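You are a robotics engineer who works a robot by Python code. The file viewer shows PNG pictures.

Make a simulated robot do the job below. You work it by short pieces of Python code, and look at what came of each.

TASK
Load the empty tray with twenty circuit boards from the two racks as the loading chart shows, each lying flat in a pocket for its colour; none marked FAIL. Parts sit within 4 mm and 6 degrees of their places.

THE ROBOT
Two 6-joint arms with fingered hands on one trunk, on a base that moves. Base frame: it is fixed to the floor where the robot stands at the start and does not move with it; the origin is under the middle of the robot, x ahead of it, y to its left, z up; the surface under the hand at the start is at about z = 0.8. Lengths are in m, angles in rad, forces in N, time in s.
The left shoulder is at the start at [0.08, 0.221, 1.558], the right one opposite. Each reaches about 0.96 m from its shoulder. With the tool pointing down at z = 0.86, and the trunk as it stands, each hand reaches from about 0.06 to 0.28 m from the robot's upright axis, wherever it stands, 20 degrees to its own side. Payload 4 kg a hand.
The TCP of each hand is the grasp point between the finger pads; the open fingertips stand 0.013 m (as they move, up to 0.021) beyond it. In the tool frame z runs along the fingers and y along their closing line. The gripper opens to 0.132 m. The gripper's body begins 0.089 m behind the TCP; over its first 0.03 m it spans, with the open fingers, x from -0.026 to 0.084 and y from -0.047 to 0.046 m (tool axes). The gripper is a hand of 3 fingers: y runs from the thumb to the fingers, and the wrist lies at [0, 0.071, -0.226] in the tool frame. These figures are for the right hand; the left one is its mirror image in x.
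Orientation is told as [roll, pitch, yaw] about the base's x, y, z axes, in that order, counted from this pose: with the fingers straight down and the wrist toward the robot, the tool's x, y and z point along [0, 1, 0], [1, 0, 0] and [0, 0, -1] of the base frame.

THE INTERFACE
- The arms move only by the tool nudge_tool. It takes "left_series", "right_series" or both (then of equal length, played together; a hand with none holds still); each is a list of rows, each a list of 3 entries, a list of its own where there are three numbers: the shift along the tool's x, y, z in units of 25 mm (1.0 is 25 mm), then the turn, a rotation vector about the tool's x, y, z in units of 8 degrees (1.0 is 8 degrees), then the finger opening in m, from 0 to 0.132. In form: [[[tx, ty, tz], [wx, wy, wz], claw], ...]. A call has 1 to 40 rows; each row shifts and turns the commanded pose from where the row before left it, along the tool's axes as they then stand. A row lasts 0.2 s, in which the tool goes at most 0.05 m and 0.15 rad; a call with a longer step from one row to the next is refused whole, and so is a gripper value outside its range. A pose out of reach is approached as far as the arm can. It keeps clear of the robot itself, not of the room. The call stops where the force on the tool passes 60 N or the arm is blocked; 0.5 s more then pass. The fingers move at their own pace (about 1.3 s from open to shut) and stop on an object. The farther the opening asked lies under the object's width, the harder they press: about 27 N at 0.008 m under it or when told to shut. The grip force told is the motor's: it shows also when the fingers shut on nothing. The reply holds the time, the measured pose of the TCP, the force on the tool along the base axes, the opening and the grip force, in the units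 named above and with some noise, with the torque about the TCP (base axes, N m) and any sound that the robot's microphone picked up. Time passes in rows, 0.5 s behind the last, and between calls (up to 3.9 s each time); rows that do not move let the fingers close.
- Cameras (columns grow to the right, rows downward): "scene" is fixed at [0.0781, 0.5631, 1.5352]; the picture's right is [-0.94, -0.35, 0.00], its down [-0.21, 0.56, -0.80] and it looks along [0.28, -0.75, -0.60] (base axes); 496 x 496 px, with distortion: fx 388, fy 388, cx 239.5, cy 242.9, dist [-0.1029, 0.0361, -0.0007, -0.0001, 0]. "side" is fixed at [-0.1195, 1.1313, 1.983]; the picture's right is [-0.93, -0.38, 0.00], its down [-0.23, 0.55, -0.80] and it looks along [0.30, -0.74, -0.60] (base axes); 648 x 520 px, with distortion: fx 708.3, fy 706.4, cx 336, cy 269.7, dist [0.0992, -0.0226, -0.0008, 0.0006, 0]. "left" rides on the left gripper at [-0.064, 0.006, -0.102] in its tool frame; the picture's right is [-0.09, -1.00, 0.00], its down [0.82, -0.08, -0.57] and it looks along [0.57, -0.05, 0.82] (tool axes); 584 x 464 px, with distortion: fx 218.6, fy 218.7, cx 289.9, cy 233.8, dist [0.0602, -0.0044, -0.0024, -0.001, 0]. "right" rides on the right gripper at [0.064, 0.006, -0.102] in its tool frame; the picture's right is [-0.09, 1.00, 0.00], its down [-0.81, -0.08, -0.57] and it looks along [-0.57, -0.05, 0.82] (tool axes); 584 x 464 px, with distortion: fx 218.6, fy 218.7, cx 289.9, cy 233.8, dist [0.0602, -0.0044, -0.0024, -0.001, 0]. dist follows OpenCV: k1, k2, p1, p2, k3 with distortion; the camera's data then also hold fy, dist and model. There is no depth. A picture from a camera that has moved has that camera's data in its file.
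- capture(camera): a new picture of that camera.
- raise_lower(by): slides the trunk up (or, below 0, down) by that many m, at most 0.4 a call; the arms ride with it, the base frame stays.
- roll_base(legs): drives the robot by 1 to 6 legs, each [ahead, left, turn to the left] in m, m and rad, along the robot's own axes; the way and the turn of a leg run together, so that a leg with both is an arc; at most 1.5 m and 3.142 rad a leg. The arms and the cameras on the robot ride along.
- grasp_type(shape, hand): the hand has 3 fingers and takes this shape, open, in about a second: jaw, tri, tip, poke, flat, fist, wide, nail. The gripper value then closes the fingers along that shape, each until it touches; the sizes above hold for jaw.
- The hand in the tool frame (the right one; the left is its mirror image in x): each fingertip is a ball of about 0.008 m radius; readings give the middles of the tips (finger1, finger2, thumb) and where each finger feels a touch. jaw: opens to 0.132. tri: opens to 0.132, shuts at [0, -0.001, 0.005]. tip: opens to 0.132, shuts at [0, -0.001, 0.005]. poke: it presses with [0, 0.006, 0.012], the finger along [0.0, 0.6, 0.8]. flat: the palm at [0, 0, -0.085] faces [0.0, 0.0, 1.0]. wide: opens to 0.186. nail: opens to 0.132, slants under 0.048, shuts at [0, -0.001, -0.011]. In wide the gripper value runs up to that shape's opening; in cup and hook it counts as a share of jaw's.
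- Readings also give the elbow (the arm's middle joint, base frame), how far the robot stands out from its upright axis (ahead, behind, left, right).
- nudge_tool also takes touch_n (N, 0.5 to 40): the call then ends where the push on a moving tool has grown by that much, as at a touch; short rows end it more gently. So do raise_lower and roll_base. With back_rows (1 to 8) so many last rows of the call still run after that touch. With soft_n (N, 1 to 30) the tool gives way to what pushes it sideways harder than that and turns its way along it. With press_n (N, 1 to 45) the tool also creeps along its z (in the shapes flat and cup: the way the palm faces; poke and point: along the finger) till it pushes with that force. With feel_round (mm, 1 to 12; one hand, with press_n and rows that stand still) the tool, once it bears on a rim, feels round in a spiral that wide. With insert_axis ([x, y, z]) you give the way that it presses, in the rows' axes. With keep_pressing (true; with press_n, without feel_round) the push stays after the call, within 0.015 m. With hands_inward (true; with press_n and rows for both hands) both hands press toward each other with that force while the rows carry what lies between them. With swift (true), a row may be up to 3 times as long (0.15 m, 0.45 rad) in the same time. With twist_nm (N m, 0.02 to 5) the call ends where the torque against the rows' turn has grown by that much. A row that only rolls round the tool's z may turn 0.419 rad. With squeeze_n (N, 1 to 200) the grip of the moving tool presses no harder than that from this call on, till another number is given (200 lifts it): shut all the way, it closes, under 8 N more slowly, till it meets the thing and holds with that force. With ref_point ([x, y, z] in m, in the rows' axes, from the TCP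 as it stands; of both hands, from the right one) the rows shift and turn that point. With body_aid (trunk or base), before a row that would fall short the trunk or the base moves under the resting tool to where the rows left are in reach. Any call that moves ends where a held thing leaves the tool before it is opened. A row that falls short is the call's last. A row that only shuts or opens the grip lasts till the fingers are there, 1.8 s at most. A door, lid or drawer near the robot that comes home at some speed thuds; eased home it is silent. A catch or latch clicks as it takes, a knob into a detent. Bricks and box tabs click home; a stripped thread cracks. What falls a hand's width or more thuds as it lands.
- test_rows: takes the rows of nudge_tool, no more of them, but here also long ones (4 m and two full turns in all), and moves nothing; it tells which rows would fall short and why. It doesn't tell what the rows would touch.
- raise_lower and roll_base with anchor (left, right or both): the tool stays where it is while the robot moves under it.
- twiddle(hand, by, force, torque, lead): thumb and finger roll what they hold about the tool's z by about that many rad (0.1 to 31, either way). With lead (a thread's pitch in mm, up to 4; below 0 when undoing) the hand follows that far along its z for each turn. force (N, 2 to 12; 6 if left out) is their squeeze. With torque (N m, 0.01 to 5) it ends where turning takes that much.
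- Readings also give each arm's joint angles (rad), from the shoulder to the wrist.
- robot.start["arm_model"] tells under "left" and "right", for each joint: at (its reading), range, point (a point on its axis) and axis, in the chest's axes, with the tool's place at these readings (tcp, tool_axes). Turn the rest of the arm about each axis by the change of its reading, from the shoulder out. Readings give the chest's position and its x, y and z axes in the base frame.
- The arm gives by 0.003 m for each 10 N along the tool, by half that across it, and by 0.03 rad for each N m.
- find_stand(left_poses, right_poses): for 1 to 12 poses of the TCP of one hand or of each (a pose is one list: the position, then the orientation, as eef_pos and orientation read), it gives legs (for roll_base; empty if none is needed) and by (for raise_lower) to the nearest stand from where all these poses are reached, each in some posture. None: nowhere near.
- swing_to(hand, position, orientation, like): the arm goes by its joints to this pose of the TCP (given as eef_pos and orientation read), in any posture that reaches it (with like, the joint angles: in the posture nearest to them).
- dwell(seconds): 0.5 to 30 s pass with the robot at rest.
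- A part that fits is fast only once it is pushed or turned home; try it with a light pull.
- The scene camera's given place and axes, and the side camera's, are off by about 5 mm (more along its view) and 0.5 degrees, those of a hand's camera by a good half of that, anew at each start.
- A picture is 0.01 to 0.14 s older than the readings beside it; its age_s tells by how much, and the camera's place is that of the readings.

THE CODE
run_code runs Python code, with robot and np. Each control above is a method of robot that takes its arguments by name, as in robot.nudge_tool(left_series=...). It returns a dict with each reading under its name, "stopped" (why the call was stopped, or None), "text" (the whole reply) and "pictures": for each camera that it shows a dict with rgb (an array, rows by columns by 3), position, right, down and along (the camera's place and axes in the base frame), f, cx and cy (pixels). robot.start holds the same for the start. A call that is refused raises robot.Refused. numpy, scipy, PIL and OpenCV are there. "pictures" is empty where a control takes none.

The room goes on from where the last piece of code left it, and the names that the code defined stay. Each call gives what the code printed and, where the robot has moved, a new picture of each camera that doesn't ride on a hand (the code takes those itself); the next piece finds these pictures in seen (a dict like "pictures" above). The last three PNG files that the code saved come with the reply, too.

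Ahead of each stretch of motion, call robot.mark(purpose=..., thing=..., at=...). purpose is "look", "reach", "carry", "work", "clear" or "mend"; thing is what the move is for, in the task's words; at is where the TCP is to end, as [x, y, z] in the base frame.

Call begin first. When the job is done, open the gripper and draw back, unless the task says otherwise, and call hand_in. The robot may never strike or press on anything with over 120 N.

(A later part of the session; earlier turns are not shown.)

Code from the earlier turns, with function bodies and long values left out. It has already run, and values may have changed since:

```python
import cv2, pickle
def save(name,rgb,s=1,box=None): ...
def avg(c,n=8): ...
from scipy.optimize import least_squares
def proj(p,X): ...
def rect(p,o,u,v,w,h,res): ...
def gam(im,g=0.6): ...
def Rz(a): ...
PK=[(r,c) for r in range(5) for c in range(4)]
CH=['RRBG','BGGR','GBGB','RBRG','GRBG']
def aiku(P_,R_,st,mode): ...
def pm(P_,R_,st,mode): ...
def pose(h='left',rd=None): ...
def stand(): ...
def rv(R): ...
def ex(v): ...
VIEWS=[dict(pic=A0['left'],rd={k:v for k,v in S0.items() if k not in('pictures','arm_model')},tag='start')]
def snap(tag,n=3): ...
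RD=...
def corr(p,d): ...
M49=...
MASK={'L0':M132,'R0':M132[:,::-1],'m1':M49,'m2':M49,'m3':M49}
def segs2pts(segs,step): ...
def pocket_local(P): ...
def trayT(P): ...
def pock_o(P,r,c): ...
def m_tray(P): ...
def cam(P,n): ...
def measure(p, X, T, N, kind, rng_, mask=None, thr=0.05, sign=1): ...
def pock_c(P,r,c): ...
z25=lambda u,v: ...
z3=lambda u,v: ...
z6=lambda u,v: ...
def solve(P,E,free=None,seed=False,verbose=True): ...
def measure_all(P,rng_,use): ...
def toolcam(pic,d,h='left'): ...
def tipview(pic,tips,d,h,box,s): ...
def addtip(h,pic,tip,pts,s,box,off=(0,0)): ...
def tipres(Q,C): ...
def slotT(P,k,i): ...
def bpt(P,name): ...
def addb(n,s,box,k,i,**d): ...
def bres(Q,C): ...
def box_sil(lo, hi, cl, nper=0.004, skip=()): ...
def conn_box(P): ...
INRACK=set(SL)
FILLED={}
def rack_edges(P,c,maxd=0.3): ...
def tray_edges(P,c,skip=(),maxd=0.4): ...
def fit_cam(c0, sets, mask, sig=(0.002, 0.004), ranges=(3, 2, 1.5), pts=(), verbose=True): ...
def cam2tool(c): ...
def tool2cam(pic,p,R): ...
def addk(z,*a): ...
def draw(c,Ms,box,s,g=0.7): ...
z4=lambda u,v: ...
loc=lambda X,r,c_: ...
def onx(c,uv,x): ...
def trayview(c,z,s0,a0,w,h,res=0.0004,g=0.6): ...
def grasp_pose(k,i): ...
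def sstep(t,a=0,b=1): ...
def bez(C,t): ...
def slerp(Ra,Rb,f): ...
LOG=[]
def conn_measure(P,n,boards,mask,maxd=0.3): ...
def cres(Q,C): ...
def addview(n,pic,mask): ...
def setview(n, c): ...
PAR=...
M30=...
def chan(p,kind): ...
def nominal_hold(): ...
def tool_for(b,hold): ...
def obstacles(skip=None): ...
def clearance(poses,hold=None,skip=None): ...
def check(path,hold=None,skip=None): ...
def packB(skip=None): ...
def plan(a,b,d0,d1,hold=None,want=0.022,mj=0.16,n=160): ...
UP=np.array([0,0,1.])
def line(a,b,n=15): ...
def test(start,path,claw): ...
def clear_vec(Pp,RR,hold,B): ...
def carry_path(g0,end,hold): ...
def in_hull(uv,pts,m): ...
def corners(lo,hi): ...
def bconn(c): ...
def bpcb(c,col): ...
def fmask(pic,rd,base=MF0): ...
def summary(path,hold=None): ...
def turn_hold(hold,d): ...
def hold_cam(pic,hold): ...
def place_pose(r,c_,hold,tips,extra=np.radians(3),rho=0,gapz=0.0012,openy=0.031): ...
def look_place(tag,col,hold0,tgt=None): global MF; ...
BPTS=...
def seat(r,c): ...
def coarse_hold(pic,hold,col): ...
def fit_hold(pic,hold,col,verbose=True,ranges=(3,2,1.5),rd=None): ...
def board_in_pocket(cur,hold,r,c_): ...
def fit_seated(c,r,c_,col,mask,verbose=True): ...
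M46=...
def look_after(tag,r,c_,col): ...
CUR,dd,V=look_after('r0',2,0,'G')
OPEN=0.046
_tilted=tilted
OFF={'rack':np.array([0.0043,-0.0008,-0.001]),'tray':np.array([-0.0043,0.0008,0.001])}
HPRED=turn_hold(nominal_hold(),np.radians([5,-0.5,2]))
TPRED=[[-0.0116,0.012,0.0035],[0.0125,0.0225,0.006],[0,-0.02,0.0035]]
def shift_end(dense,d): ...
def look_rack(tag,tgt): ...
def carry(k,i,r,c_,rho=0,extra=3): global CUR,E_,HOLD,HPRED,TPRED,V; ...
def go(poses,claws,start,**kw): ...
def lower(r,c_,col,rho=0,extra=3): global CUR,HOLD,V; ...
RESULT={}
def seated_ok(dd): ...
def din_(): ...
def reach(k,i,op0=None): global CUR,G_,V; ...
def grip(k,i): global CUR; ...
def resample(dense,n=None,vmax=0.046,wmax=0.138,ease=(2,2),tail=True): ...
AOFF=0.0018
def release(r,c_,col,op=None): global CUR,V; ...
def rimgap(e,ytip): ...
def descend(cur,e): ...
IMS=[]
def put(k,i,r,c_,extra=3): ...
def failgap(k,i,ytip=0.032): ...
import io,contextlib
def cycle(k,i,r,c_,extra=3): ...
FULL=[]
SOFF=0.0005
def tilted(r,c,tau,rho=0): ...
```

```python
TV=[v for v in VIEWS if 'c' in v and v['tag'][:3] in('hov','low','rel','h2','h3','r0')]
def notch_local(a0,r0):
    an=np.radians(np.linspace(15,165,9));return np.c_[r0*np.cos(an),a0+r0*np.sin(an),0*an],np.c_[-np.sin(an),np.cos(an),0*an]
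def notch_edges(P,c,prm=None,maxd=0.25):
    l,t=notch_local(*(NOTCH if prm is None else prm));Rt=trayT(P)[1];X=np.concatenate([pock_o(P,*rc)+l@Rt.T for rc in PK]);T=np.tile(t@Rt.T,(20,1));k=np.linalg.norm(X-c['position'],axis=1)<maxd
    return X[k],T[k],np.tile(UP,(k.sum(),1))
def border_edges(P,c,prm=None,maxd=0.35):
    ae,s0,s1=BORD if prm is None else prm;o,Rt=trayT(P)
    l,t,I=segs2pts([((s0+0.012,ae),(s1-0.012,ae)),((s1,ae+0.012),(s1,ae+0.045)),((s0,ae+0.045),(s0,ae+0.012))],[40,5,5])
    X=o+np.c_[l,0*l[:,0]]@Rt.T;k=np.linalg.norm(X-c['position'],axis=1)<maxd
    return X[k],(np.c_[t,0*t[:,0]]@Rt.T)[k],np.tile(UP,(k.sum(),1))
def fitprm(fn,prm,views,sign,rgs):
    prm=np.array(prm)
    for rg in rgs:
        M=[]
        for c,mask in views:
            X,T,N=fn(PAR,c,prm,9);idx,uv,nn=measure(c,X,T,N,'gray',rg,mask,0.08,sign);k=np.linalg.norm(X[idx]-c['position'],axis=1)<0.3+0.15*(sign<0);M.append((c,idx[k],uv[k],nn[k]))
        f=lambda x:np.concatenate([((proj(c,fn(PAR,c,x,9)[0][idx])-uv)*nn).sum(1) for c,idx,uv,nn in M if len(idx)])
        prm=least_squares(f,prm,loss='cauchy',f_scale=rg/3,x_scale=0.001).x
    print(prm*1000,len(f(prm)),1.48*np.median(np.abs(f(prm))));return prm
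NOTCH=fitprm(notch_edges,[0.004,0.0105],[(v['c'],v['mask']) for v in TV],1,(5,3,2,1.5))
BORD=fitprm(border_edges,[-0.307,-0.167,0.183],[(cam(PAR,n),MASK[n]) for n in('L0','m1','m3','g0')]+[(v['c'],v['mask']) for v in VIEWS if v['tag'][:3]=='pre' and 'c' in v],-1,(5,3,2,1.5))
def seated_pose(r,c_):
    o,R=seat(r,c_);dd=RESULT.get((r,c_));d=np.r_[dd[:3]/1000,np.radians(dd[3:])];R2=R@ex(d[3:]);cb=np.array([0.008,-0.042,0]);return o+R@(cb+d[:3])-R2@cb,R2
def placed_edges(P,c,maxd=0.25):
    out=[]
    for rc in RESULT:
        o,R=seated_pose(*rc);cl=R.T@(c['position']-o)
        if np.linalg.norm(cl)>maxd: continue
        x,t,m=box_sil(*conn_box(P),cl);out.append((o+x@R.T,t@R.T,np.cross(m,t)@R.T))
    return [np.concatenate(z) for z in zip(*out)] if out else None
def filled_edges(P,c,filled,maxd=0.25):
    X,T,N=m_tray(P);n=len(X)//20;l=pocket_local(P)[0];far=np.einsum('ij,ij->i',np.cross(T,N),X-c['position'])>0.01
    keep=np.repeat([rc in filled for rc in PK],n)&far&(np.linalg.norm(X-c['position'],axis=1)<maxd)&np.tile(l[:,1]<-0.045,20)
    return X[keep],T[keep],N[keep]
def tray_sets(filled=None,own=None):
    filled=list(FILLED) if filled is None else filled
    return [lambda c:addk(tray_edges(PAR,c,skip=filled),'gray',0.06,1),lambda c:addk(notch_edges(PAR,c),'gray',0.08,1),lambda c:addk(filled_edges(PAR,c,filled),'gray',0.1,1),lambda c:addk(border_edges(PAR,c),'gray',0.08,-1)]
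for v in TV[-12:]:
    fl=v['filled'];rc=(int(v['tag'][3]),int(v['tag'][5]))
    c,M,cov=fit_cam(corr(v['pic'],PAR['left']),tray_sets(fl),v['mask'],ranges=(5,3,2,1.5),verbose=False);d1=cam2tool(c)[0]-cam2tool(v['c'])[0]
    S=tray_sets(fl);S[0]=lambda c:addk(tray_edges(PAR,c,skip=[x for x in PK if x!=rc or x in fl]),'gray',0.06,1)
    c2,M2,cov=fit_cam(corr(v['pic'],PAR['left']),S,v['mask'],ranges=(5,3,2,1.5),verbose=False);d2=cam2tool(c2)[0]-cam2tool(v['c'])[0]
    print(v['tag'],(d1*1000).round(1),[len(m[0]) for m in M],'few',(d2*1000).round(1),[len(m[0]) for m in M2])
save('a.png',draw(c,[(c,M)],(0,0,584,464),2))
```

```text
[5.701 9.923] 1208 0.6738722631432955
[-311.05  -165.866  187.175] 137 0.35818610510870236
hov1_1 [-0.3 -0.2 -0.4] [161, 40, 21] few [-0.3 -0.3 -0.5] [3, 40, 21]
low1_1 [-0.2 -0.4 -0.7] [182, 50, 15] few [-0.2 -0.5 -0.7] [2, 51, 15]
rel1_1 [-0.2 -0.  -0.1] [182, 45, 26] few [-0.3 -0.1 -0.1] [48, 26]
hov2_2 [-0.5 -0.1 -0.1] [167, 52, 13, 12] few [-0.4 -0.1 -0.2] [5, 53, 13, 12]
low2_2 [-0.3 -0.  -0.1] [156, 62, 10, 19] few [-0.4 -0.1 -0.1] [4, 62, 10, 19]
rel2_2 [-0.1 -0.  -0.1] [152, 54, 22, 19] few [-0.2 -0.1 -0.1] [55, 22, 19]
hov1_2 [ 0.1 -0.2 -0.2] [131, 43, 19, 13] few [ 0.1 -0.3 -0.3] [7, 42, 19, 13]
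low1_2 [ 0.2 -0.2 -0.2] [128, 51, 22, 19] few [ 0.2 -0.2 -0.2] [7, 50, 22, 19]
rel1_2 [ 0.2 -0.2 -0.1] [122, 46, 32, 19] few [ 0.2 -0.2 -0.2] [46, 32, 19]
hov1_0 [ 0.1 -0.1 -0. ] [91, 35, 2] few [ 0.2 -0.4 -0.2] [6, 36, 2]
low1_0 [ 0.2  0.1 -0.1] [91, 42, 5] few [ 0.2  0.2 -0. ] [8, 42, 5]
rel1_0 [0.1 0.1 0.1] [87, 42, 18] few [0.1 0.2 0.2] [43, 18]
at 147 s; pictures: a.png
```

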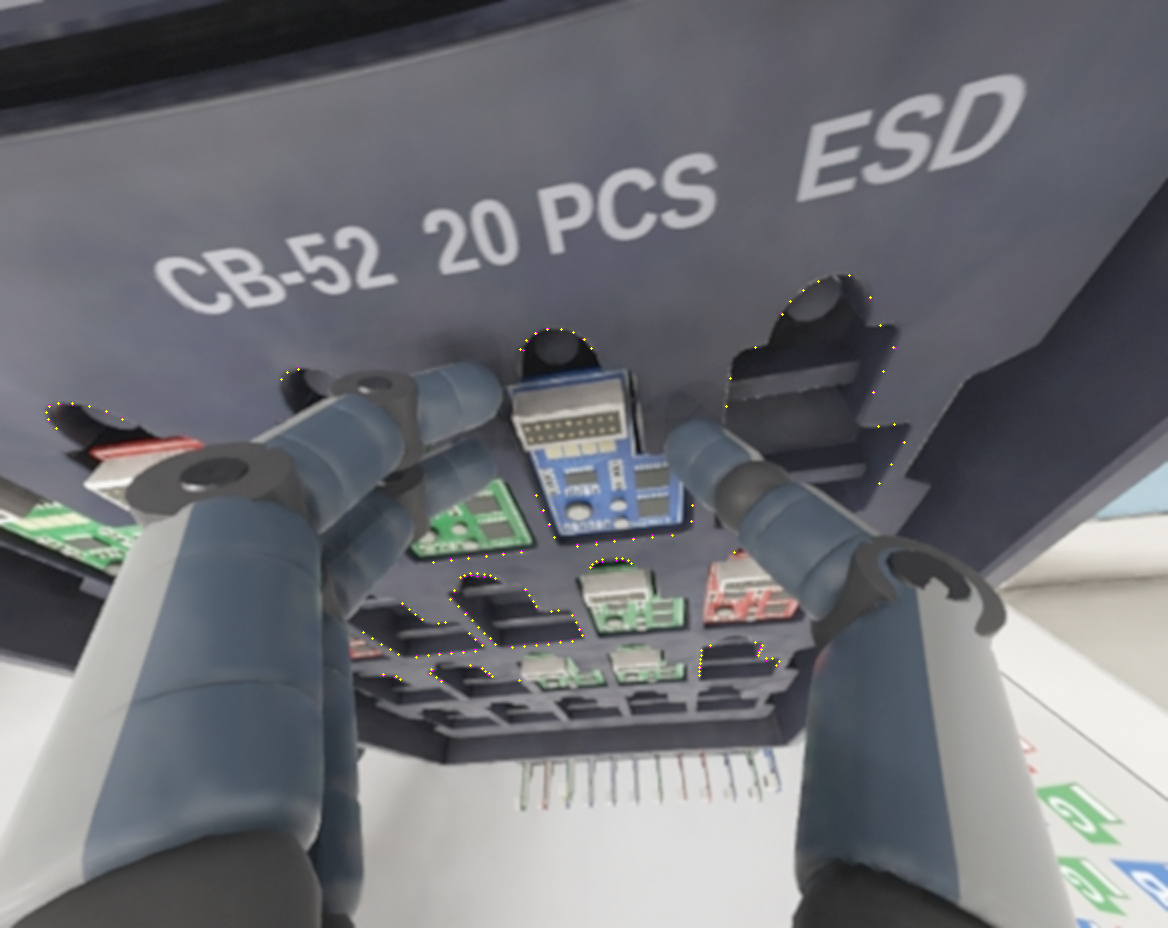

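```python
def look_place(tag,col,hold0,tgt=None):
    pic=snap(tag);MF=fmask(pic,RD)
    h,inf=coarse_hold(pic,hold0,col);hold,cb,Mb,info,dd=fit_hold(pic,h,col,ranges=(3,2,1.5))
    m=np.zeros((464,584),np.uint8);cv2.fillPoly(m,[cv2.convexHull(proj(cb,np.r_[BPTS,corners(*conn_box(PAR))]).round().astype(np.int32))],1)
    MB=(cv2.dilate((m>0).astype(np.uint8)|MF.astype(np.uint8),np.ones((7,7),np.uint8))>0)
    c,M,cov=fit_cam(corr(pic,PAR['left'])if BIAS is None else corr(corr(pic,PAR['left']),BIAS),tray_sets(),MB,ranges=(5,3,2,1.5))
    VIEWS[-1].update(c=c,mask=MB,hold=hold,filled=list(FILLED));cur=cam2tool(c)
    assert np.linalg.norm(cur[0]-pose()[0])<0.0055 and np.sqrt(np.diag(cov))[:3].max()<0.0009
    if tgt is not None: print('   visual err',((cur[0]-tgt[0])*1000).round(1),(rv(cur[1]@tgt[1].T)*1000).round(0))
    return cur,hold,(c,M,cb,Mb,cov,info)
BIAS=np.array([-0.001,-0.0005,0.0003,-0.001,0.001,-0.001])
def look_after(tag,r,c_,col):
    pic=snap(tag);FILLED[r,c_]=col
    c,M,cov=fit_cam(corr(corr(pic,PAR['left']),BIAS),tray_sets(),M46 if RD['left_finger_gap']>0.042 else (M46|M30),ranges=(5,3,2,1.5))
    dd,cb,Mb,info=fit_seated(c,r,c_,col,M46);VIEWS[-1].update(c=c,mask=M49,filled=list(FILLED))
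    return cam2tool(c),dd,(c,M,cb,Mb,cov,info)
for k,i,r,c_ in [(0,0,2,1),(1,10,4,3),(1,9,3,2)]: cycle(k,i,r,c_);OFF['tray']*=0.3
```

```text
visual err [ 2.5 -0.1 -1.4] [3. 1. 3.]
   visual err [-0.4 -0.5  0. ] [ 4.  1. -1.]
PUT (0, 0) B (2, 1)
   hold [(31, 0.36), (29, 0.14)] mm/deg from nominal [ 0.3 -0.5  0.1  5.  -0.7  1.8]
   visual err [-2.3  2.3 -2.1] [-10.  -2.   2.]
   hold [(30, 0.56), (32, 0.18)] mm/deg from nominal [ 0.3 -0.6  0.2  2.1 -0.7  1.8]
   visual err [ 0.1 -1.3 -0.3] [-0. -3.  1.]
   corners [[-17.4, -5.9, 13.3], [17.8, -5.5, 13.4], [35.2, -42.2, 4.6], [35.8, -87.0, -6.0], [-16.3, -87.6, -6.2]]
   seated (2, 1) [(34, 0.14), (64, 0.21)] mm/deg [-0.1 -1.5 -0.5 -0.1 -0.3 -0.8]
   forces [0.4, 1.8, 1.1, 0.5, 0.8] t 162.2 cz 1.3921
   visual err [-2.5  0.7 -2.1] [ 7.  3. -2.]
   visual err [ 0.2 -0.4 -0.3] [-0. -1. -1.]
PUT (1, 10) G (4, 3)
   hold [(22, 0.44), (29, 0.17)] mm/deg from nominal [ 0.6  0.1 -0.1  6.  -0.3  0.7]
   visual err [ 0.1 -0.7 -1.9] [-1. -1. -1.]
   hold [(22, 0.5), (32, 0.27)] mm/deg from nominal [ 0.7  0.1 -0.1  3.6 -0.3  0.6]
   visual err [-0.1 -0.1  0.4] [-2.  4.  5.]
   corners [[-17.6, -4.7, 14.8], [17.5, -3.8, 12.8], [34.9, -40.5, 3.8], [35.5, -85.4, -5.9], [-16.5, -86.8, -3.1]]
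   seated (4, 3) [(33, 0.24), (53, 0.21)] mm/deg [ 0.1 -0.2 -0.7  0.  -0.2 -0.3]
   forces [0.5, 0.9, 0.8, 0.5, 0.5] t 177.5 cz 1.3923
   visual err [-2.3 -0.1  0.3] [ 1. -7. -6.]
   visual err [0.1 0.8 0.1] [-0.  2.  4.]
PUT (1, 9) R (3, 2)
   hold [(30, 0.47), (31, 0.22)] mm/deg from nominal [-0.6 -0.1 -0.7  5.1 -0.3  1.8]
   visual err [-1.1  0.6  0.5] [-3.  4.  3.]
   hold [(30, 0.68), (35, 0.19)] mm/deg from nominal [-0.6 -0.1 -0.6  1.5 -0.4  1.7]
   visual err [ 0.2 -0.5 -0.3] [ 6. -2. -3.]
   corners [[-17.3, -4.8, 12.7], [17.9, -4.5, 12.8], [35.0, -41.5, 4.5], [35.3, -86.4, -5.6], [-16.8, -86.7, -5.7]]
   seated (3, 2) [(36, 0.18), (64, 0.21)] mm/deg [-0.1 -1.1 -0.6 -0.  -0.2 -1. ]
   forces [0.2, 0.6, 0.8, 1.2, 1.2] t 192.2 cz 1.3909
at 192 s; pictures: scene, side, a.png
```

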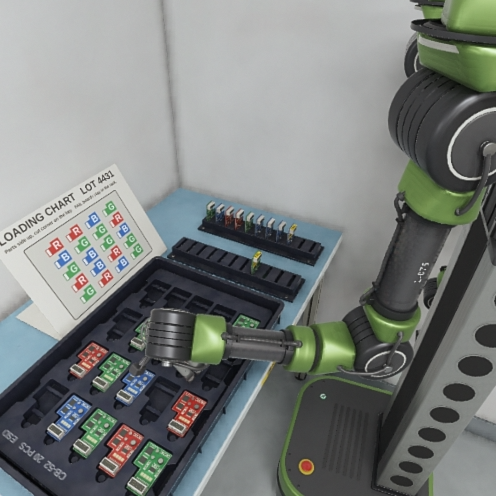

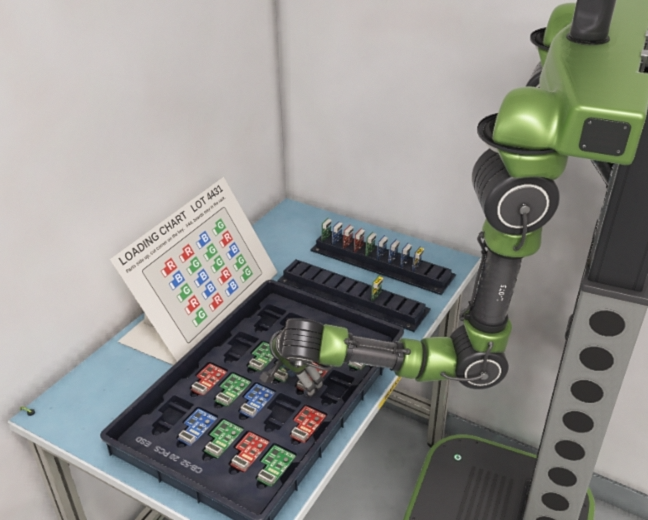

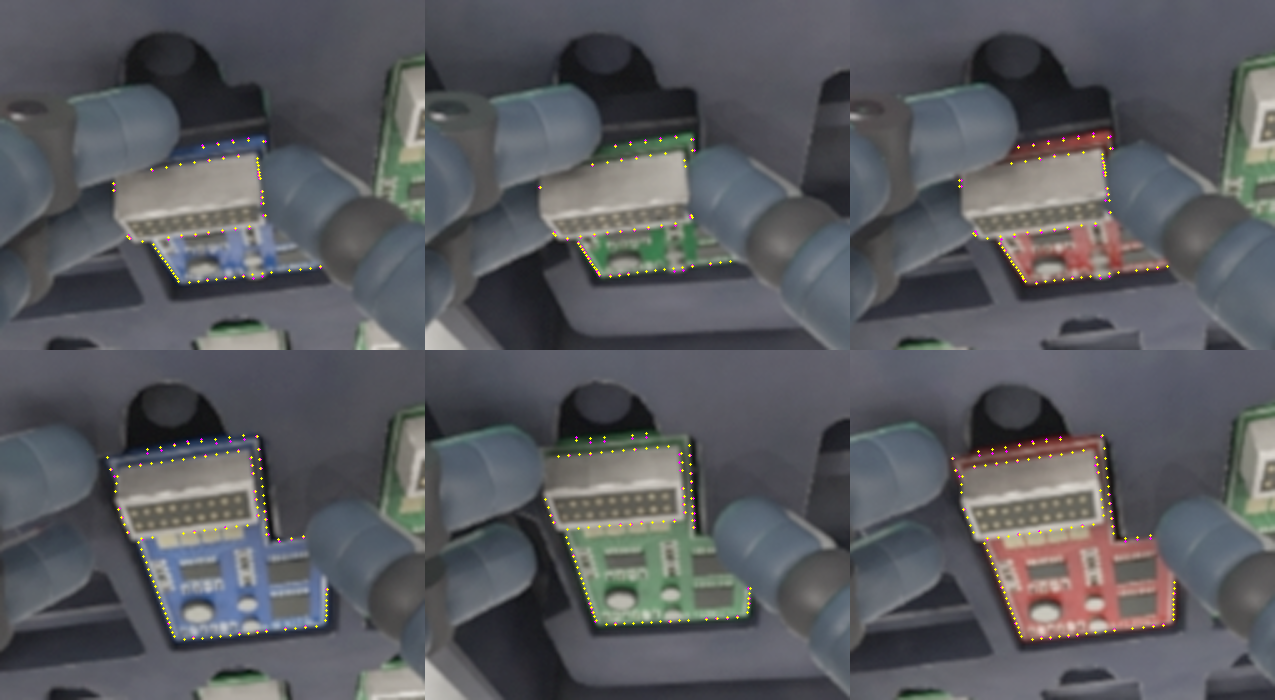

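```python
for k,i,r,c_ in [(1,7,3,1),(1,6,4,2),(1,5,0,2),(1,4,3,3)]: cycle(k,i,r,c_);OFF['tray']*=0.3
save('a.png',np.hstack(IMS[-4:]),0.8)
```

```text
visual err [ 0.4 -0.4  2.6] [ 4.  0. -2.]
   visual err [ 0.4  0.4 -0.7] [-3. -2. -3.]
PUT (1, 7) B (3, 1)
   hold [(22, 0.53), (30, 0.14)] mm/deg from nominal [ 1.   0.2 -0.2  5.3  0.3  1.1]
   visual err [-4.4  0.6 -2.2] [-5.  4.  4.]
   hold [(21, 0.42), (33, 0.16)] mm/deg from nominal [ 0.9  0.2 -0.2  3.6 -0.3  0.8]
   visual err [ 1.6 -0.8  1.5] [-3. -1.  2.]
   corners [[-16.0, -5.0, 15.3], [19.2, -4.7, 15.7], [36.5, -41.3, 6.2], [36.9, -85.8, -5.5], [-15.2, -86.2, -6.0]]
   centre by -1.4 0.2
   seated (3, 1) [(36, 0.18), (60, 0.21)] mm/deg [-0.8 -0.6 -0.6 -0.1 -0.1 -0.6]
   forces [0.5, 0.7, 0.4, 0.6, 0.6] t 208.3 cz 1.3918
   visual err [-0.1 -1.8 -4.5] [ 6. -3. -0.]
   visual err [-0.6  1.4 -0.2] [3. 6. 0.]
PUT (1, 6) B (4, 2)
   hold [(28, 0.33), (31, 0.15)] mm/deg from nominal [ 0.6  0.4 -1.1  5.6 -0.5  1.7]
   visual err [ 0.3  1.4 -1.3] [-6. -6.  0.]
   hold [(20, 0.51), (35, 0.18)] mm/deg from nominal [ 1.5  0.3 -1.   2.6  0.8  1.1]
   visual err [ 0.4 -0.7  0.6] [ 4. -2. -1.]
   corners [[-16.2, -4.6, 14.1], [18.9, -4.1, 11.5], [35.8, -41.1, 3.0], [35.8, -86.3, -5.9], [-16.1, -87.1, -2.0]]
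   seated (4, 2) [(34, 0.12), (54, 0.16)] mm/deg [ 0.9 -1.4 -0.8 -0.1 -0.2 -1.3]
   forces [1.2, 0.5, 0.6, 1.2, 0.1] t 223.5 cz 1.3912
   visual err [1.5 0.3 2.2] [-3.  7. -0.]
   visual err [-0.2  0.1  0.3] [ 0. -1. -0.]
PUT (1, 5) B (0, 2)
   hold [(26, 0.29), (30, 0.28)] mm/deg from nominal [ 0.7  0.1 -0.6  4.5 -1.   1.4]
   visual err [-1.3  1.5  0.5] [-2. -1. -1.]
   hold [(21, 0.27), (32, 0.13)] mm/deg from nominal [ 1.3  0.1 -0.7  1.3 -0.   0.3]
   visual err [-0.4 -0.6  0.1] [1. 1. 2.]
   corners [[-17.2, -4.8, 13.2], [17.9, -4.8, 12.4], [34.7, -41.9, 3.9], [34.5, -86.8, -6.0], [-17.6, -86.8, -4.9]]
   seated (0, 2) [(36, 0.17), (62, 0.17)] mm/deg [-0.3 -1.6 -0.8 -0.1 -0.2 -1.2]
   forces [1.0, 1.6, 1.3, 0.8, 1.6] t 239.0 cz 1.3917
   visual err [-0.2  0.1  1.1] [-0. -1. -3.]
   visual err [-0.1  0.3  0. ] [ 0.  0. -2.]
PUT (1, 4) G (3, 3)
   hold [(22, 0.46), (33, 0.17)] mm/deg from nominal [ 0.6  0.4 -0.2  4.6  0.4  0.7]
   visual err [-2.6 -1.  -1.4] [ 3. -5.  3.]
   hold [(23, 0.64), (34, 0.19)] mm/deg from nominal [ 0.7  0.4 -0.2  2.5  0.4  0.6]
   visual err [-0.4  0.2  0.9] [-1.  6.  5.]
   corners [[-18.1, -4.5, 14.9], [17.1, -3.9, 14.7], [34.5, -40.4, 5.2], [35.2, -85.0, -6.1], [-16.9, -85.9, -5.8]]
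   seated (3, 3) [(36, 0.16), (58, 0.29)] mm/deg [-0.6 -0.3 -0.8  0.1 -0.2  0.1]
   forces [1.1, 1.2, 0.2, 1.4, 1.3] t 254.0 cz 1.3905
at 254 s; pictures: scene, side, a.png
```

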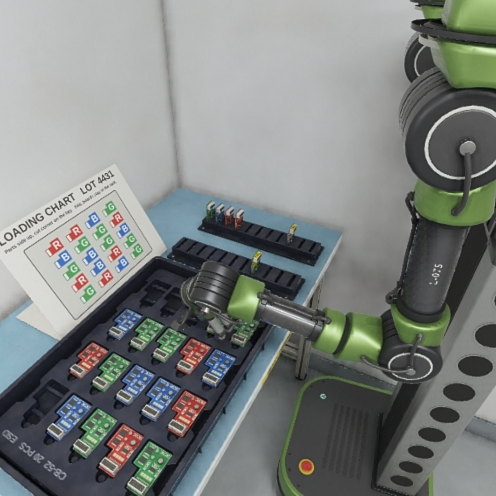

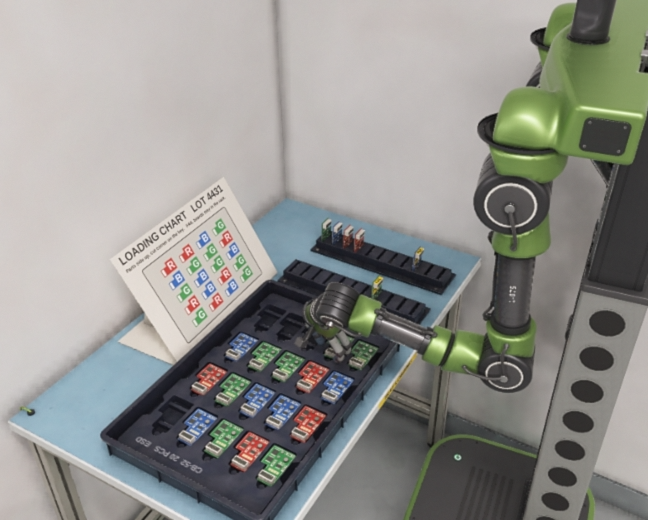

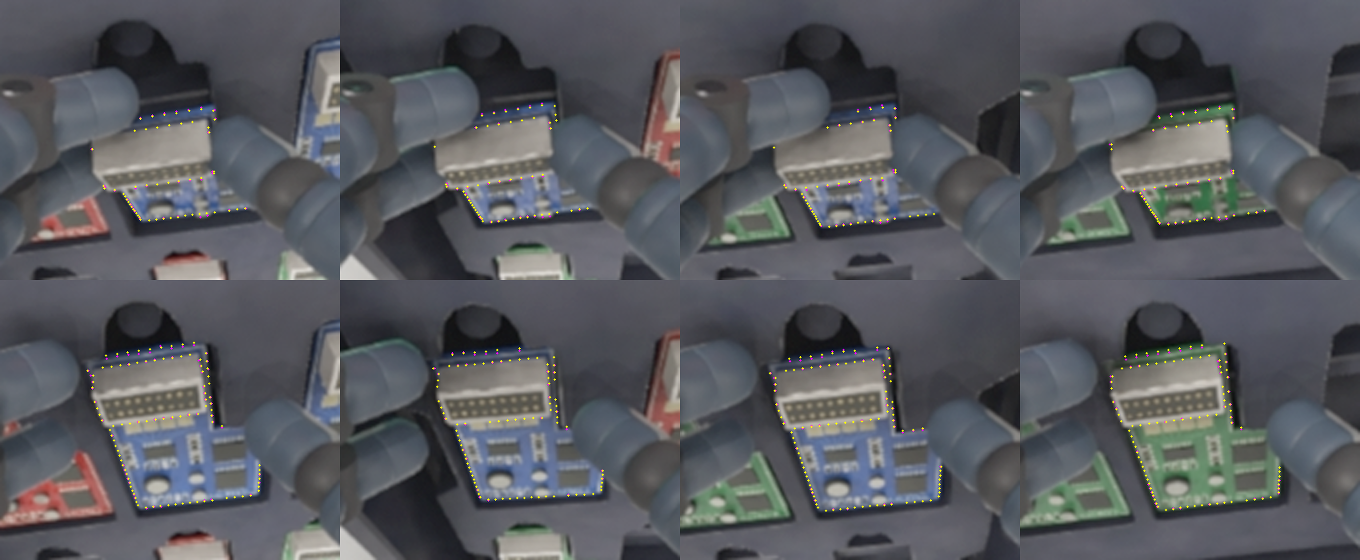

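```python
st=stand()
for dz in(0,-0.03,-0.05,-0.07):
    s2=(*st[:3],st[3]+dz);o=[]
    for i in(3,2,1,0): g=grasp_pose(1,i);o.append(min(pm(g[0]+z*UP,g[1],s2,0) for z in(0,0.05)))
    for rc in[(0,0),(1,3),(2,3),(0,3)]: e,_=place_pose(*rc,HPRED,TPRED);o.append(min(pm(e[0]+z*UP,e[1],s2,0) for z in(0,0.03)))
    e,_=place_pose(0,0,HPRED,TPRED);print(dz,np.round(o,2),aiku(*e,s2,0)[0].round(2),aiku(*e,s2,0)[2])
```

```text
0 [ 0.42  0.44  0.4   0.35 -0.44  0.16  0.17  0.18] [ 0.58  1.02  0.21  0.88 -1.11  1.91] [0.277 0.274 1.221]
-0.03 [ 0.34  0.35  0.36  0.42 -0.01  0.12  0.13  0.14] [ 0.58  0.92  0.51  0.82 -1.24  2.06] [0.262 0.264 1.158]
-0.05 [0.29 0.27 0.27 0.32 0.12 0.09 0.1  0.11] [ 0.58  0.88  0.63  0.8  -1.3   2.13] [0.256 0.26  1.127]
-0.07 [0.22 0.19 0.18 0.22 0.2  0.07 0.07 0.07] [ 0.58  0.87  0.72  0.78 -1.35  2.19] [0.253 0.259 1.102]
at 254 s; pictures: none, as the robot has not moved
```

```python
for k,i,r,c_ in [(1,3,1,3),(1,1,2,3),(1,0,0,3)]: cycle(k,i,r,c_);OFF['tray']*=0.3
```

```text
visual err [-1.5 -0.2  0.9] [ 5.  1. -3.]
   visual err [0.6 0.8 0. ] [-2. -0. -3.]
PUT (1, 3) R (1, 3)
   hold [(25, 0.3), (31, 0.2)] mm/deg from nominal [ 0.2  0.2 -0.8  3.5 -1.   2.1]
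   visual err [-0.8  1.8 -1.9] [-1.  1.  5.]
   hold [(25, 0.43), (32, 0.19)] mm/deg from nominal [ 0.3  0.2 -0.8  1.3 -1.   1.9]
   visual err [-0.5 -1.6  0.1] [-3.  1. -3.]
   corners [[-17.8, -5.7, 12.5], [17.4, -5.4, 12.4], [34.6, -42.4, 4.0], [34.9, -87.2, -6.2], [-17.2, -87.6, -6.1]]
   seated (1, 3) [(36, 0.17), (64, 0.27)] mm/deg [-0.6 -2.  -0.9 -0.  -0.2 -1.3]
   forces [0.5, 1.3, 0.6, 1.2, 1.1] t 268.3 cz 1.3914
   visual err [-0.3 -0.6  0.4] [ 3. -2.  1.]
   visual err [0.8 0.8 0.4] [3. 3. 0.]
PUT (1, 1) B (2, 3)
   hold [(31, 0.35), (31, 0.14)] mm/deg from nominal [ 0.1 -0.1 -0.1  4.4 -1.1  1.9]
   visual err [-1.4  1.6 -3.6] [-3. -3.  0.]
   hold [(31, 0.53), (34, 0.18)] mm/deg from nominal [ 0.  -0.2 -0.1  2.  -1.   1.8]
   visual err [-0.2 -1.2  0.2] [-1. -5. -3.]
   corners [[-17.7, -5.7, 13.3], [17.5, -5.4, 13.4], [34.7, -42.2, 4.6], [35.2, -86.9, -6.1], [-16.9, -87.4, -6.3]]
   seated (2, 3) [(36, 0.17), (61, 0.22)] mm/deg [-0.  -1.1 -0.6  0.1 -0.1 -0.7]
   forces [0.5, 0.4, 0.5, 0.5, 0.5] t 283.3 cz 1.3912
   visual err [ 2.9 -0.5  3. ] [-1.  3.  0.]
   visual err [ 0.5  0.7 -1.8] [-0.  7.  2.]
PUT (1, 0) G (0, 3)
   hold [(27, 0.46), (33, 0.15)] mm/deg from nominal [ 0.3  0.9 -1.   1.3 -0.8  1.9]
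   visual err [-1.   0.2 -0.6] [ 2. -8. -2.]
   hold [(22, 0.36), (36, 0.17)] mm/deg from nominal [ 1.1  1.  -1.  -0.6  0.4  1.1]
   visual err [-0.1 -0.1  1.5] [-2.  1. -1.]
   corners [[-17.0, -3.8, 13.7], [18.2, -3.6, 12.8], [35.0, -40.6, 4.0], [34.9, -85.5, -6.1], [-17.2, -85.7, -4.8]]
   seated (0, 3) [(36, 0.22), (60, 0.28)] mm/deg [-0.5 -0.2 -0.8  0.1 -0.2 -0.9]
   forces [0.8, 0.6, 0.9, 0.8, 0.7] t 298.0 cz 1.3923
at 298 s; pictures: scene, side, a.png
```

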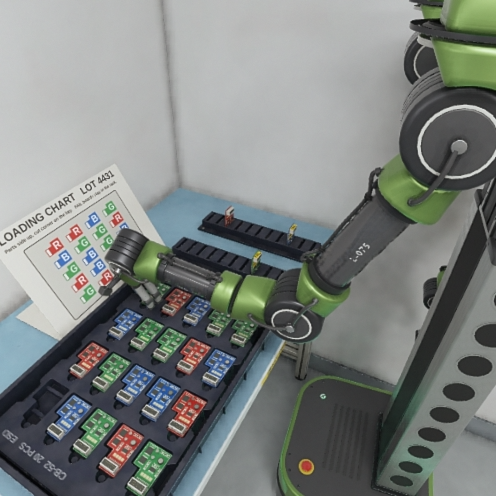

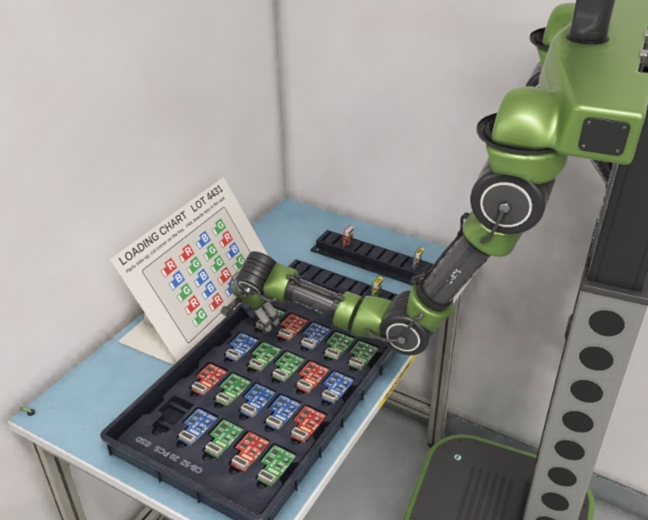

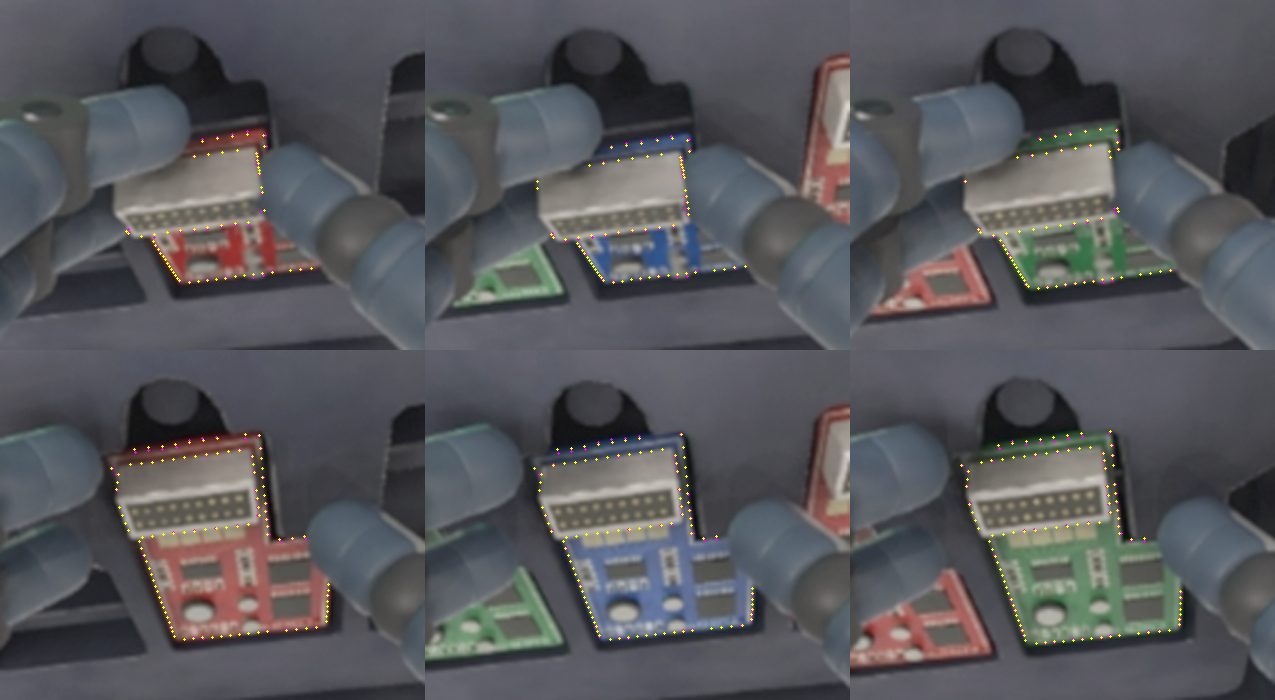

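```python
HPRED=turn_hold(nominal_hold(),np.radians([4.7,-0.5,1.6]));DZ=0.062
k,i=1,2;G_=g=grasp_pose(k,i);din=din_();pre=(g[0]+0.016*din,g[1]);hi=(pre[0]+DZ*UP,g[1])
# check the later carry with the lowered trunk before moving
_stand=stand;st=_stand();stand=lambda:(*st[:3],st[3]-DZ);INRACK.discard((k,i))
e,tau=place_pose(0,0,HPRED,TPRED,np.radians(4));a=(g[0]+0.05*UP,g[1]);b=(e[0]+0.029*UP,e[1])
pt=resample(plan(a,b,UP,UP,HPRED,want=0.03,mj=0.14));m,d=summary(pt,HPRED)
el=aiku(np.array([p for p,_ in pt]),np.array([R for _,R in pt]),stand(),0)[2];print(el[::3].round(2).tolist())
stand=_stand;INRACK.add((k,i));assert m>0.08
a=(CUR[0]+0.018*UP,CUR[1]);dense=line(CUR,a)[:-1]+plan(a,hi,UP,np.array([0,0.8,0.6]),None,want=0.03,mj=0.14)
path=resample(dense,ease=(3,3));m,d=summary(path);assert d.min()>0;tx=test(CUR,path,OPEN);assert tx.startswith('every'),tx
robot.mark(purpose='reach',thing='red circuit board in the rack',at=g[0].round(4).tolist())
go(path,OPEN,CUR);assert RD['stopped'] is None
CUR,V=look_rack('hi',hi);assert np.abs(CUR[0]-hi[0])[:2].max()<0.0045
RD=robot.raise_lower(by=float(pre[0][2]-CUR[0][2]));print(RD['stopped'],RD['chest position'],RD['right_eef_pos'],RD['left_contact_force'],RD['right_contact_force'])
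CUR,V=look_rack('pre1_2',pre);grip(k,i)
save('a.png',draw(VIEWS[-1]['pic'],[],(180,130,400,300),3))
```

```text
rows 22 min margin 0.13 clear [29, 38, 50, 48, 52, 55, 39, 30, 41, 47, 44, 41, 39, 36, 34, 33, 30, 26, 20, 13, 8, 7]
[[0.1, -0.04, 0.99], [0.09, 0.0, 0.97], [0.08, 0.05, 0.96], [0.08, 0.08, 0.96], [0.12, 0.12, 0.97], [0.19, 0.18, 1.01], [0.25, 0.25, 1.1], [0.26, 0.26, 1.12]]
   rows 20 min margin 0.20 clear [5, 21, 30, 37, 43, 40, 32, 35, 48, 70, 83, 91, 78, 67, 63, 64, 63, 61, 59, 59]
   t 303.2 stop None rows 20 err [ 2.3 -1.7 -0.3] [-3.  1.  3.] F [-0.6, 0.0, 0.3] gap 0.046 0.0 cz 1.3914
   fit [(13, 0.15)] d [ 0.3 -1.8  0.3  1.4  0.1  0.2] sd [0.7 0.7 1.2 3.7 3.7 3.8]
   visual err [ 2.5 -1.3  0.9] [-1.  0.  2.]
None [-0.0798, -0.1348, 1.3285] [-0.2154, -0.3546, 0.4819] [-1.1, 0.1, -0.5] [0.8, -0.1, -1.3]
   fit [(19, 0.17)] d [ 0.6 -0.3 -0.5  1.   0.  -0.1] sd [0.5 0.5 0.6 3.8 3.8 3.6]
   visual err [ 2.7 -1.   1.6] [-0. -0.  1.]
   t 307.0 stop None rows 3 err [-0.9  1.  -1.5] [-3.  1.  3.] F [-0.2, 1.1, -0.1] gap 0.0251 7.8 cz 1.3285
   > left_touch: [[-0.005, 0.0128, 0.0053], [0.0102, 0.0173, 0.0052], [0.0018, -0.0133, 0.0026]]
   tips [[-0.0117, 0.015, 0.003], [0.012, 0.023, 0.0052], [-0.0003, -0.0202, 0.0034]]
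   fit [] d [0. 0. 0. 0. 0. 0.] sd [2. 2. 2. 4. 4. 4.]
   visual err [-0.7 -0.1 -0.8] [1. 1. 2.]
at 307 s; pictures: scene, side, a.png
```

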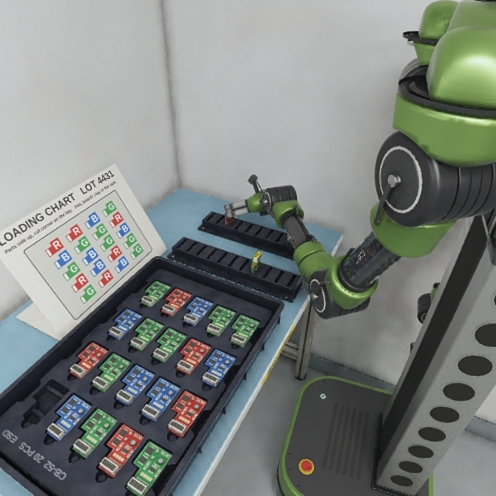

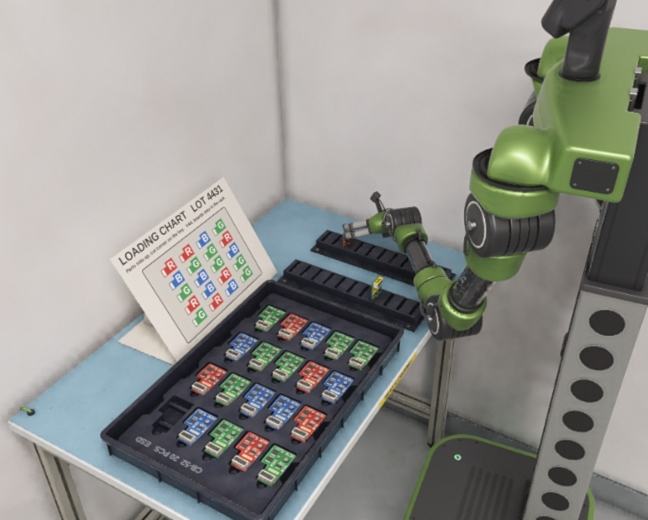

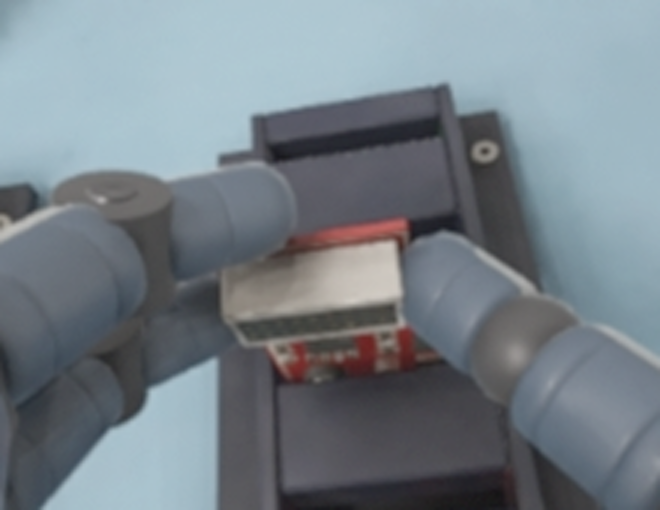

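```python
OFF['tray']=np.zeros(3)
put(1,2,0,0,extra=4)
save('a.png',IMS[-1])
```

```text
PUT (1, 2) R (0, 0)
   rows 24 min margin 0.13 clear [-16, -2, 24, 36, 50, 48, 52, 54, 39, 30, 42, 46, 44, 41, 38, 36, 34, 32, 30, 25, 17, 6, 0, -1]
   t 312.9 stop None rows 24 err [ 2.8  1.  -2.1] [-4. -4. -1.] F [-0.6, 0.9, -0.3] gap 0.0243 7.6 cz 1.3284
   > left_touch: [-, [0.0098, 0.016, 0.0042], [0.0019, -0.0136, 0.0043]]
   tips [[-0.0117, 0.015, 0.003], [0.0131, 0.0223, 0.0059], [-0.0001, -0.0201, 0.0032]]
   hold [(22, 0.4), (34, 0.15)] mm/deg from nominal [ 0.9  0.5 -0.5  3.2 -0.1  1.1] sd [0.1 0.3 0.2 0.1 0.4 0.2]
   fit [(5, 0.56), (31, 0.37), (3, 1.07)] d [ 0.5  0.2  0.2  2.3 -1.6  0. ] sd [0.3 0.4 0.3 2.  2.2 1.3]
   visual err [ 0.8  0.9 -1.9] [-4. -4. -1.]
   to go [ -1.8  -1.  -19.1] [ 1.  -0.4  0.4] tau 12.4
   t 314.1 stop None rows 4 err [ 1.4 -0.4  0.8] [3. 2. 1.] F [-0.4, -0.1, 0.7] gap 0.0243 7.6 cz 1.3284
   > left_touch: [-, [0.0096, 0.0155, 0.0048], [0.0015, -0.0143, 0.0042]]
   hold [(16, 0.24), (35, 0.15)] mm/deg from nominal [ 0.8  0.4 -0.7 -0.2 -0.2  1. ] sd [0.1 0.3 0.2 0.1 0.3 0.2]
   fit [(7, 1.04), (42, 0.4), (5, 1.2)] d [-1.2 -0.8 -0.2 -2.4 -0.7  0.1] sd [0.2 0.3 0.2 1.7 1.6 1. ]
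   visual err [-0.8 -0.4 -0. ] [-1.  2.  0.]
   corners [[-18.4, -4.7, 12.4], [16.8, -4.3, 12.3], [34.0, -41.2, 3.8], [34.5, -86.0, -6.4], [-17.6, -86.6, -6.3]]
   centre by 1.0 0.5
   t 315.8 stop None rows 3 err [ 1.2 -0.4  0.6] [ 5. -1.  1.] F [0.9, -0.1, 0.0] gap 0.0456 0.2 cz 1.3284
   fit [(40, 0.32), (18, 1.16)] d [-1.1 -1.  -0.  -3.1 -1.5 -1.1] sd [0.2 0.3 0.2 1.6 1.5 1. ]
   seated (0, 0) [(36, 0.28), (60, 0.24)] mm/deg [-1.  -0.1 -1.3 -0.2  0.1 -0.4]
at 316 s; pictures: scene, side, a.png
```

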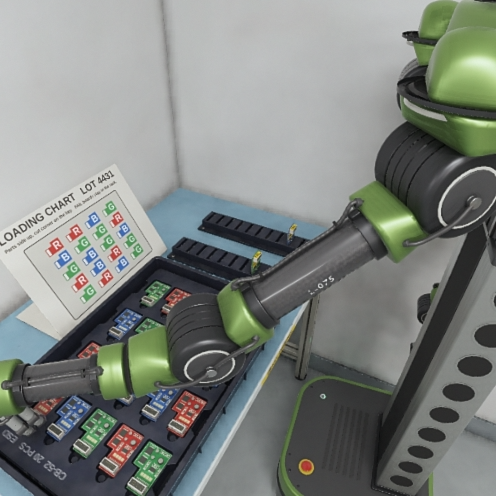

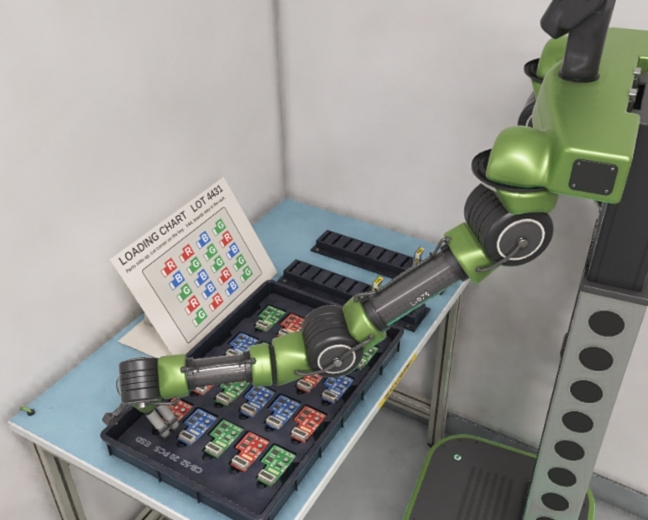

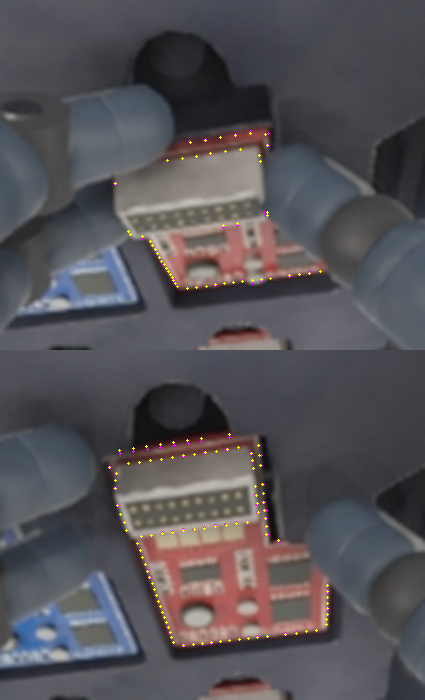

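```python
best=None
for x,y,z in [(0.42,0.36,1.06),(0.44,0.34,1.05),(0.46,0.32,1.05),(0.48,0.3,1.06)]:
    for t_ in (0,10,20):
        R=ex(trayT(PAR)[1][:,0]*np.radians(t_))@CUR[1];print((x,y,z),t_,pm(np.array([x,y,z]),R,stand(),0).round(2),end=' | ')
    print()
end=(np.array([0.48,0.33,1.05]),CUR[1]);a=(CUR[0]+0.025*UP,CUR[1])
Pp=bez([a[0],a[0]+0.07*UP,end[0]],np.linspace(0,1,60));dense=line(CUR,a)[:-1]+[(p,CUR[1]) for p in Pp]
path=resample(dense,ease=(3,3));m,d=summary(path);cl=np.interp(np.arange(len(path)),[2,5],[OPEN,0.132]).tolist()
tx=test(CUR,path,cl);print(tx);assert tx.startswith('every') and m>0.03
robot.mark(purpose='clear',thing='loaded tray',at=end[0].tolist())
go(path,cl,CUR)
F={c:avg(c,4) for c in('scene','side','left')}
def topcheck(n,pic):
    c=corr(pic,PAR[n]);o,Rt=trayT(PAR);res=0.0005;s0,a0=0.215,0.27
    im=gam(rect(c,o+Rt@[s0,a0,-0.003],-Rt[:,1],-Rt[:,0],0.62,0.41,res),0.8).copy()
    for r,c_ in PK:
        q=Rt.T@(pock_o(PAR,r,c_)-o);w_,W_,Lp,ls=PAR['pk'];pl=np.array([(-w_/2,0),(-w_/2,-Lp),(W_-w_/2,-Lp),(W_-w_/2,-ls),(w_/2,-ls),(w_/2,0)])+q[:2]
        cv2.polylines(im,[np.c_[(a0-pl[:,1])/res,(s0-pl[:,0])/res].round().astype(np.int32)],True,(255,255,0),1)
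        cv2.putText(im,CH[r][c_],(int((a0-q[1]+0.02)/res),int((s0-q[0]-0.025)/res)),0,0.6,(255,255,255),2)
    return im
save('a.png',topcheck('side',F['side']));save('b.png',F['left']['rgb'],2)
print(np.array([RESULT[rc] for rc in PK]).round(1))
```

```text
(0.42, 0.36, 1.06) 0 -0.04 | (0.42, 0.36, 1.06) 10 -0.04 | (0.42, 0.36, 1.06) 20 -0.03 | 
(0.44, 0.34, 1.05) 0 0.01 | (0.44, 0.34, 1.05) 10 0.0 | (0.44, 0.34, 1.05) 20 0.02 | 
(0.46, 0.32, 1.05) 0 0.04 | (0.46, 0.32, 1.05) 10 0.03 | (0.46, 0.32, 1.05) 20 0.05 | 
(0.48, 0.3, 1.06) 0 0.06 | (0.48, 0.3, 1.06) 10 0.05 | (0.48, 0.3, 1.06) 20 0.05 | 
   rows 10 min margin 0.07 clear [4, 26, 58, 96, 130, 156, 173, 182, 186, 187]
every row is in reach
   t 318.1 stop None rows 10 err [0.7 0.4 1.6] [ 5. -4.  1.] F [0.4, -0.3, 0.0] gap 0.1317 0.0 cz 1.3284
Traceback (most recent call last):
  File "code69", line 23, in <module>
    print(np.array([RESULT[rc] for rc in PK]).round(1))
                    ~~~~~~^^^^
KeyError: (2, 0)
at 318 s; pictures: scene, side, a.png, b.png
```

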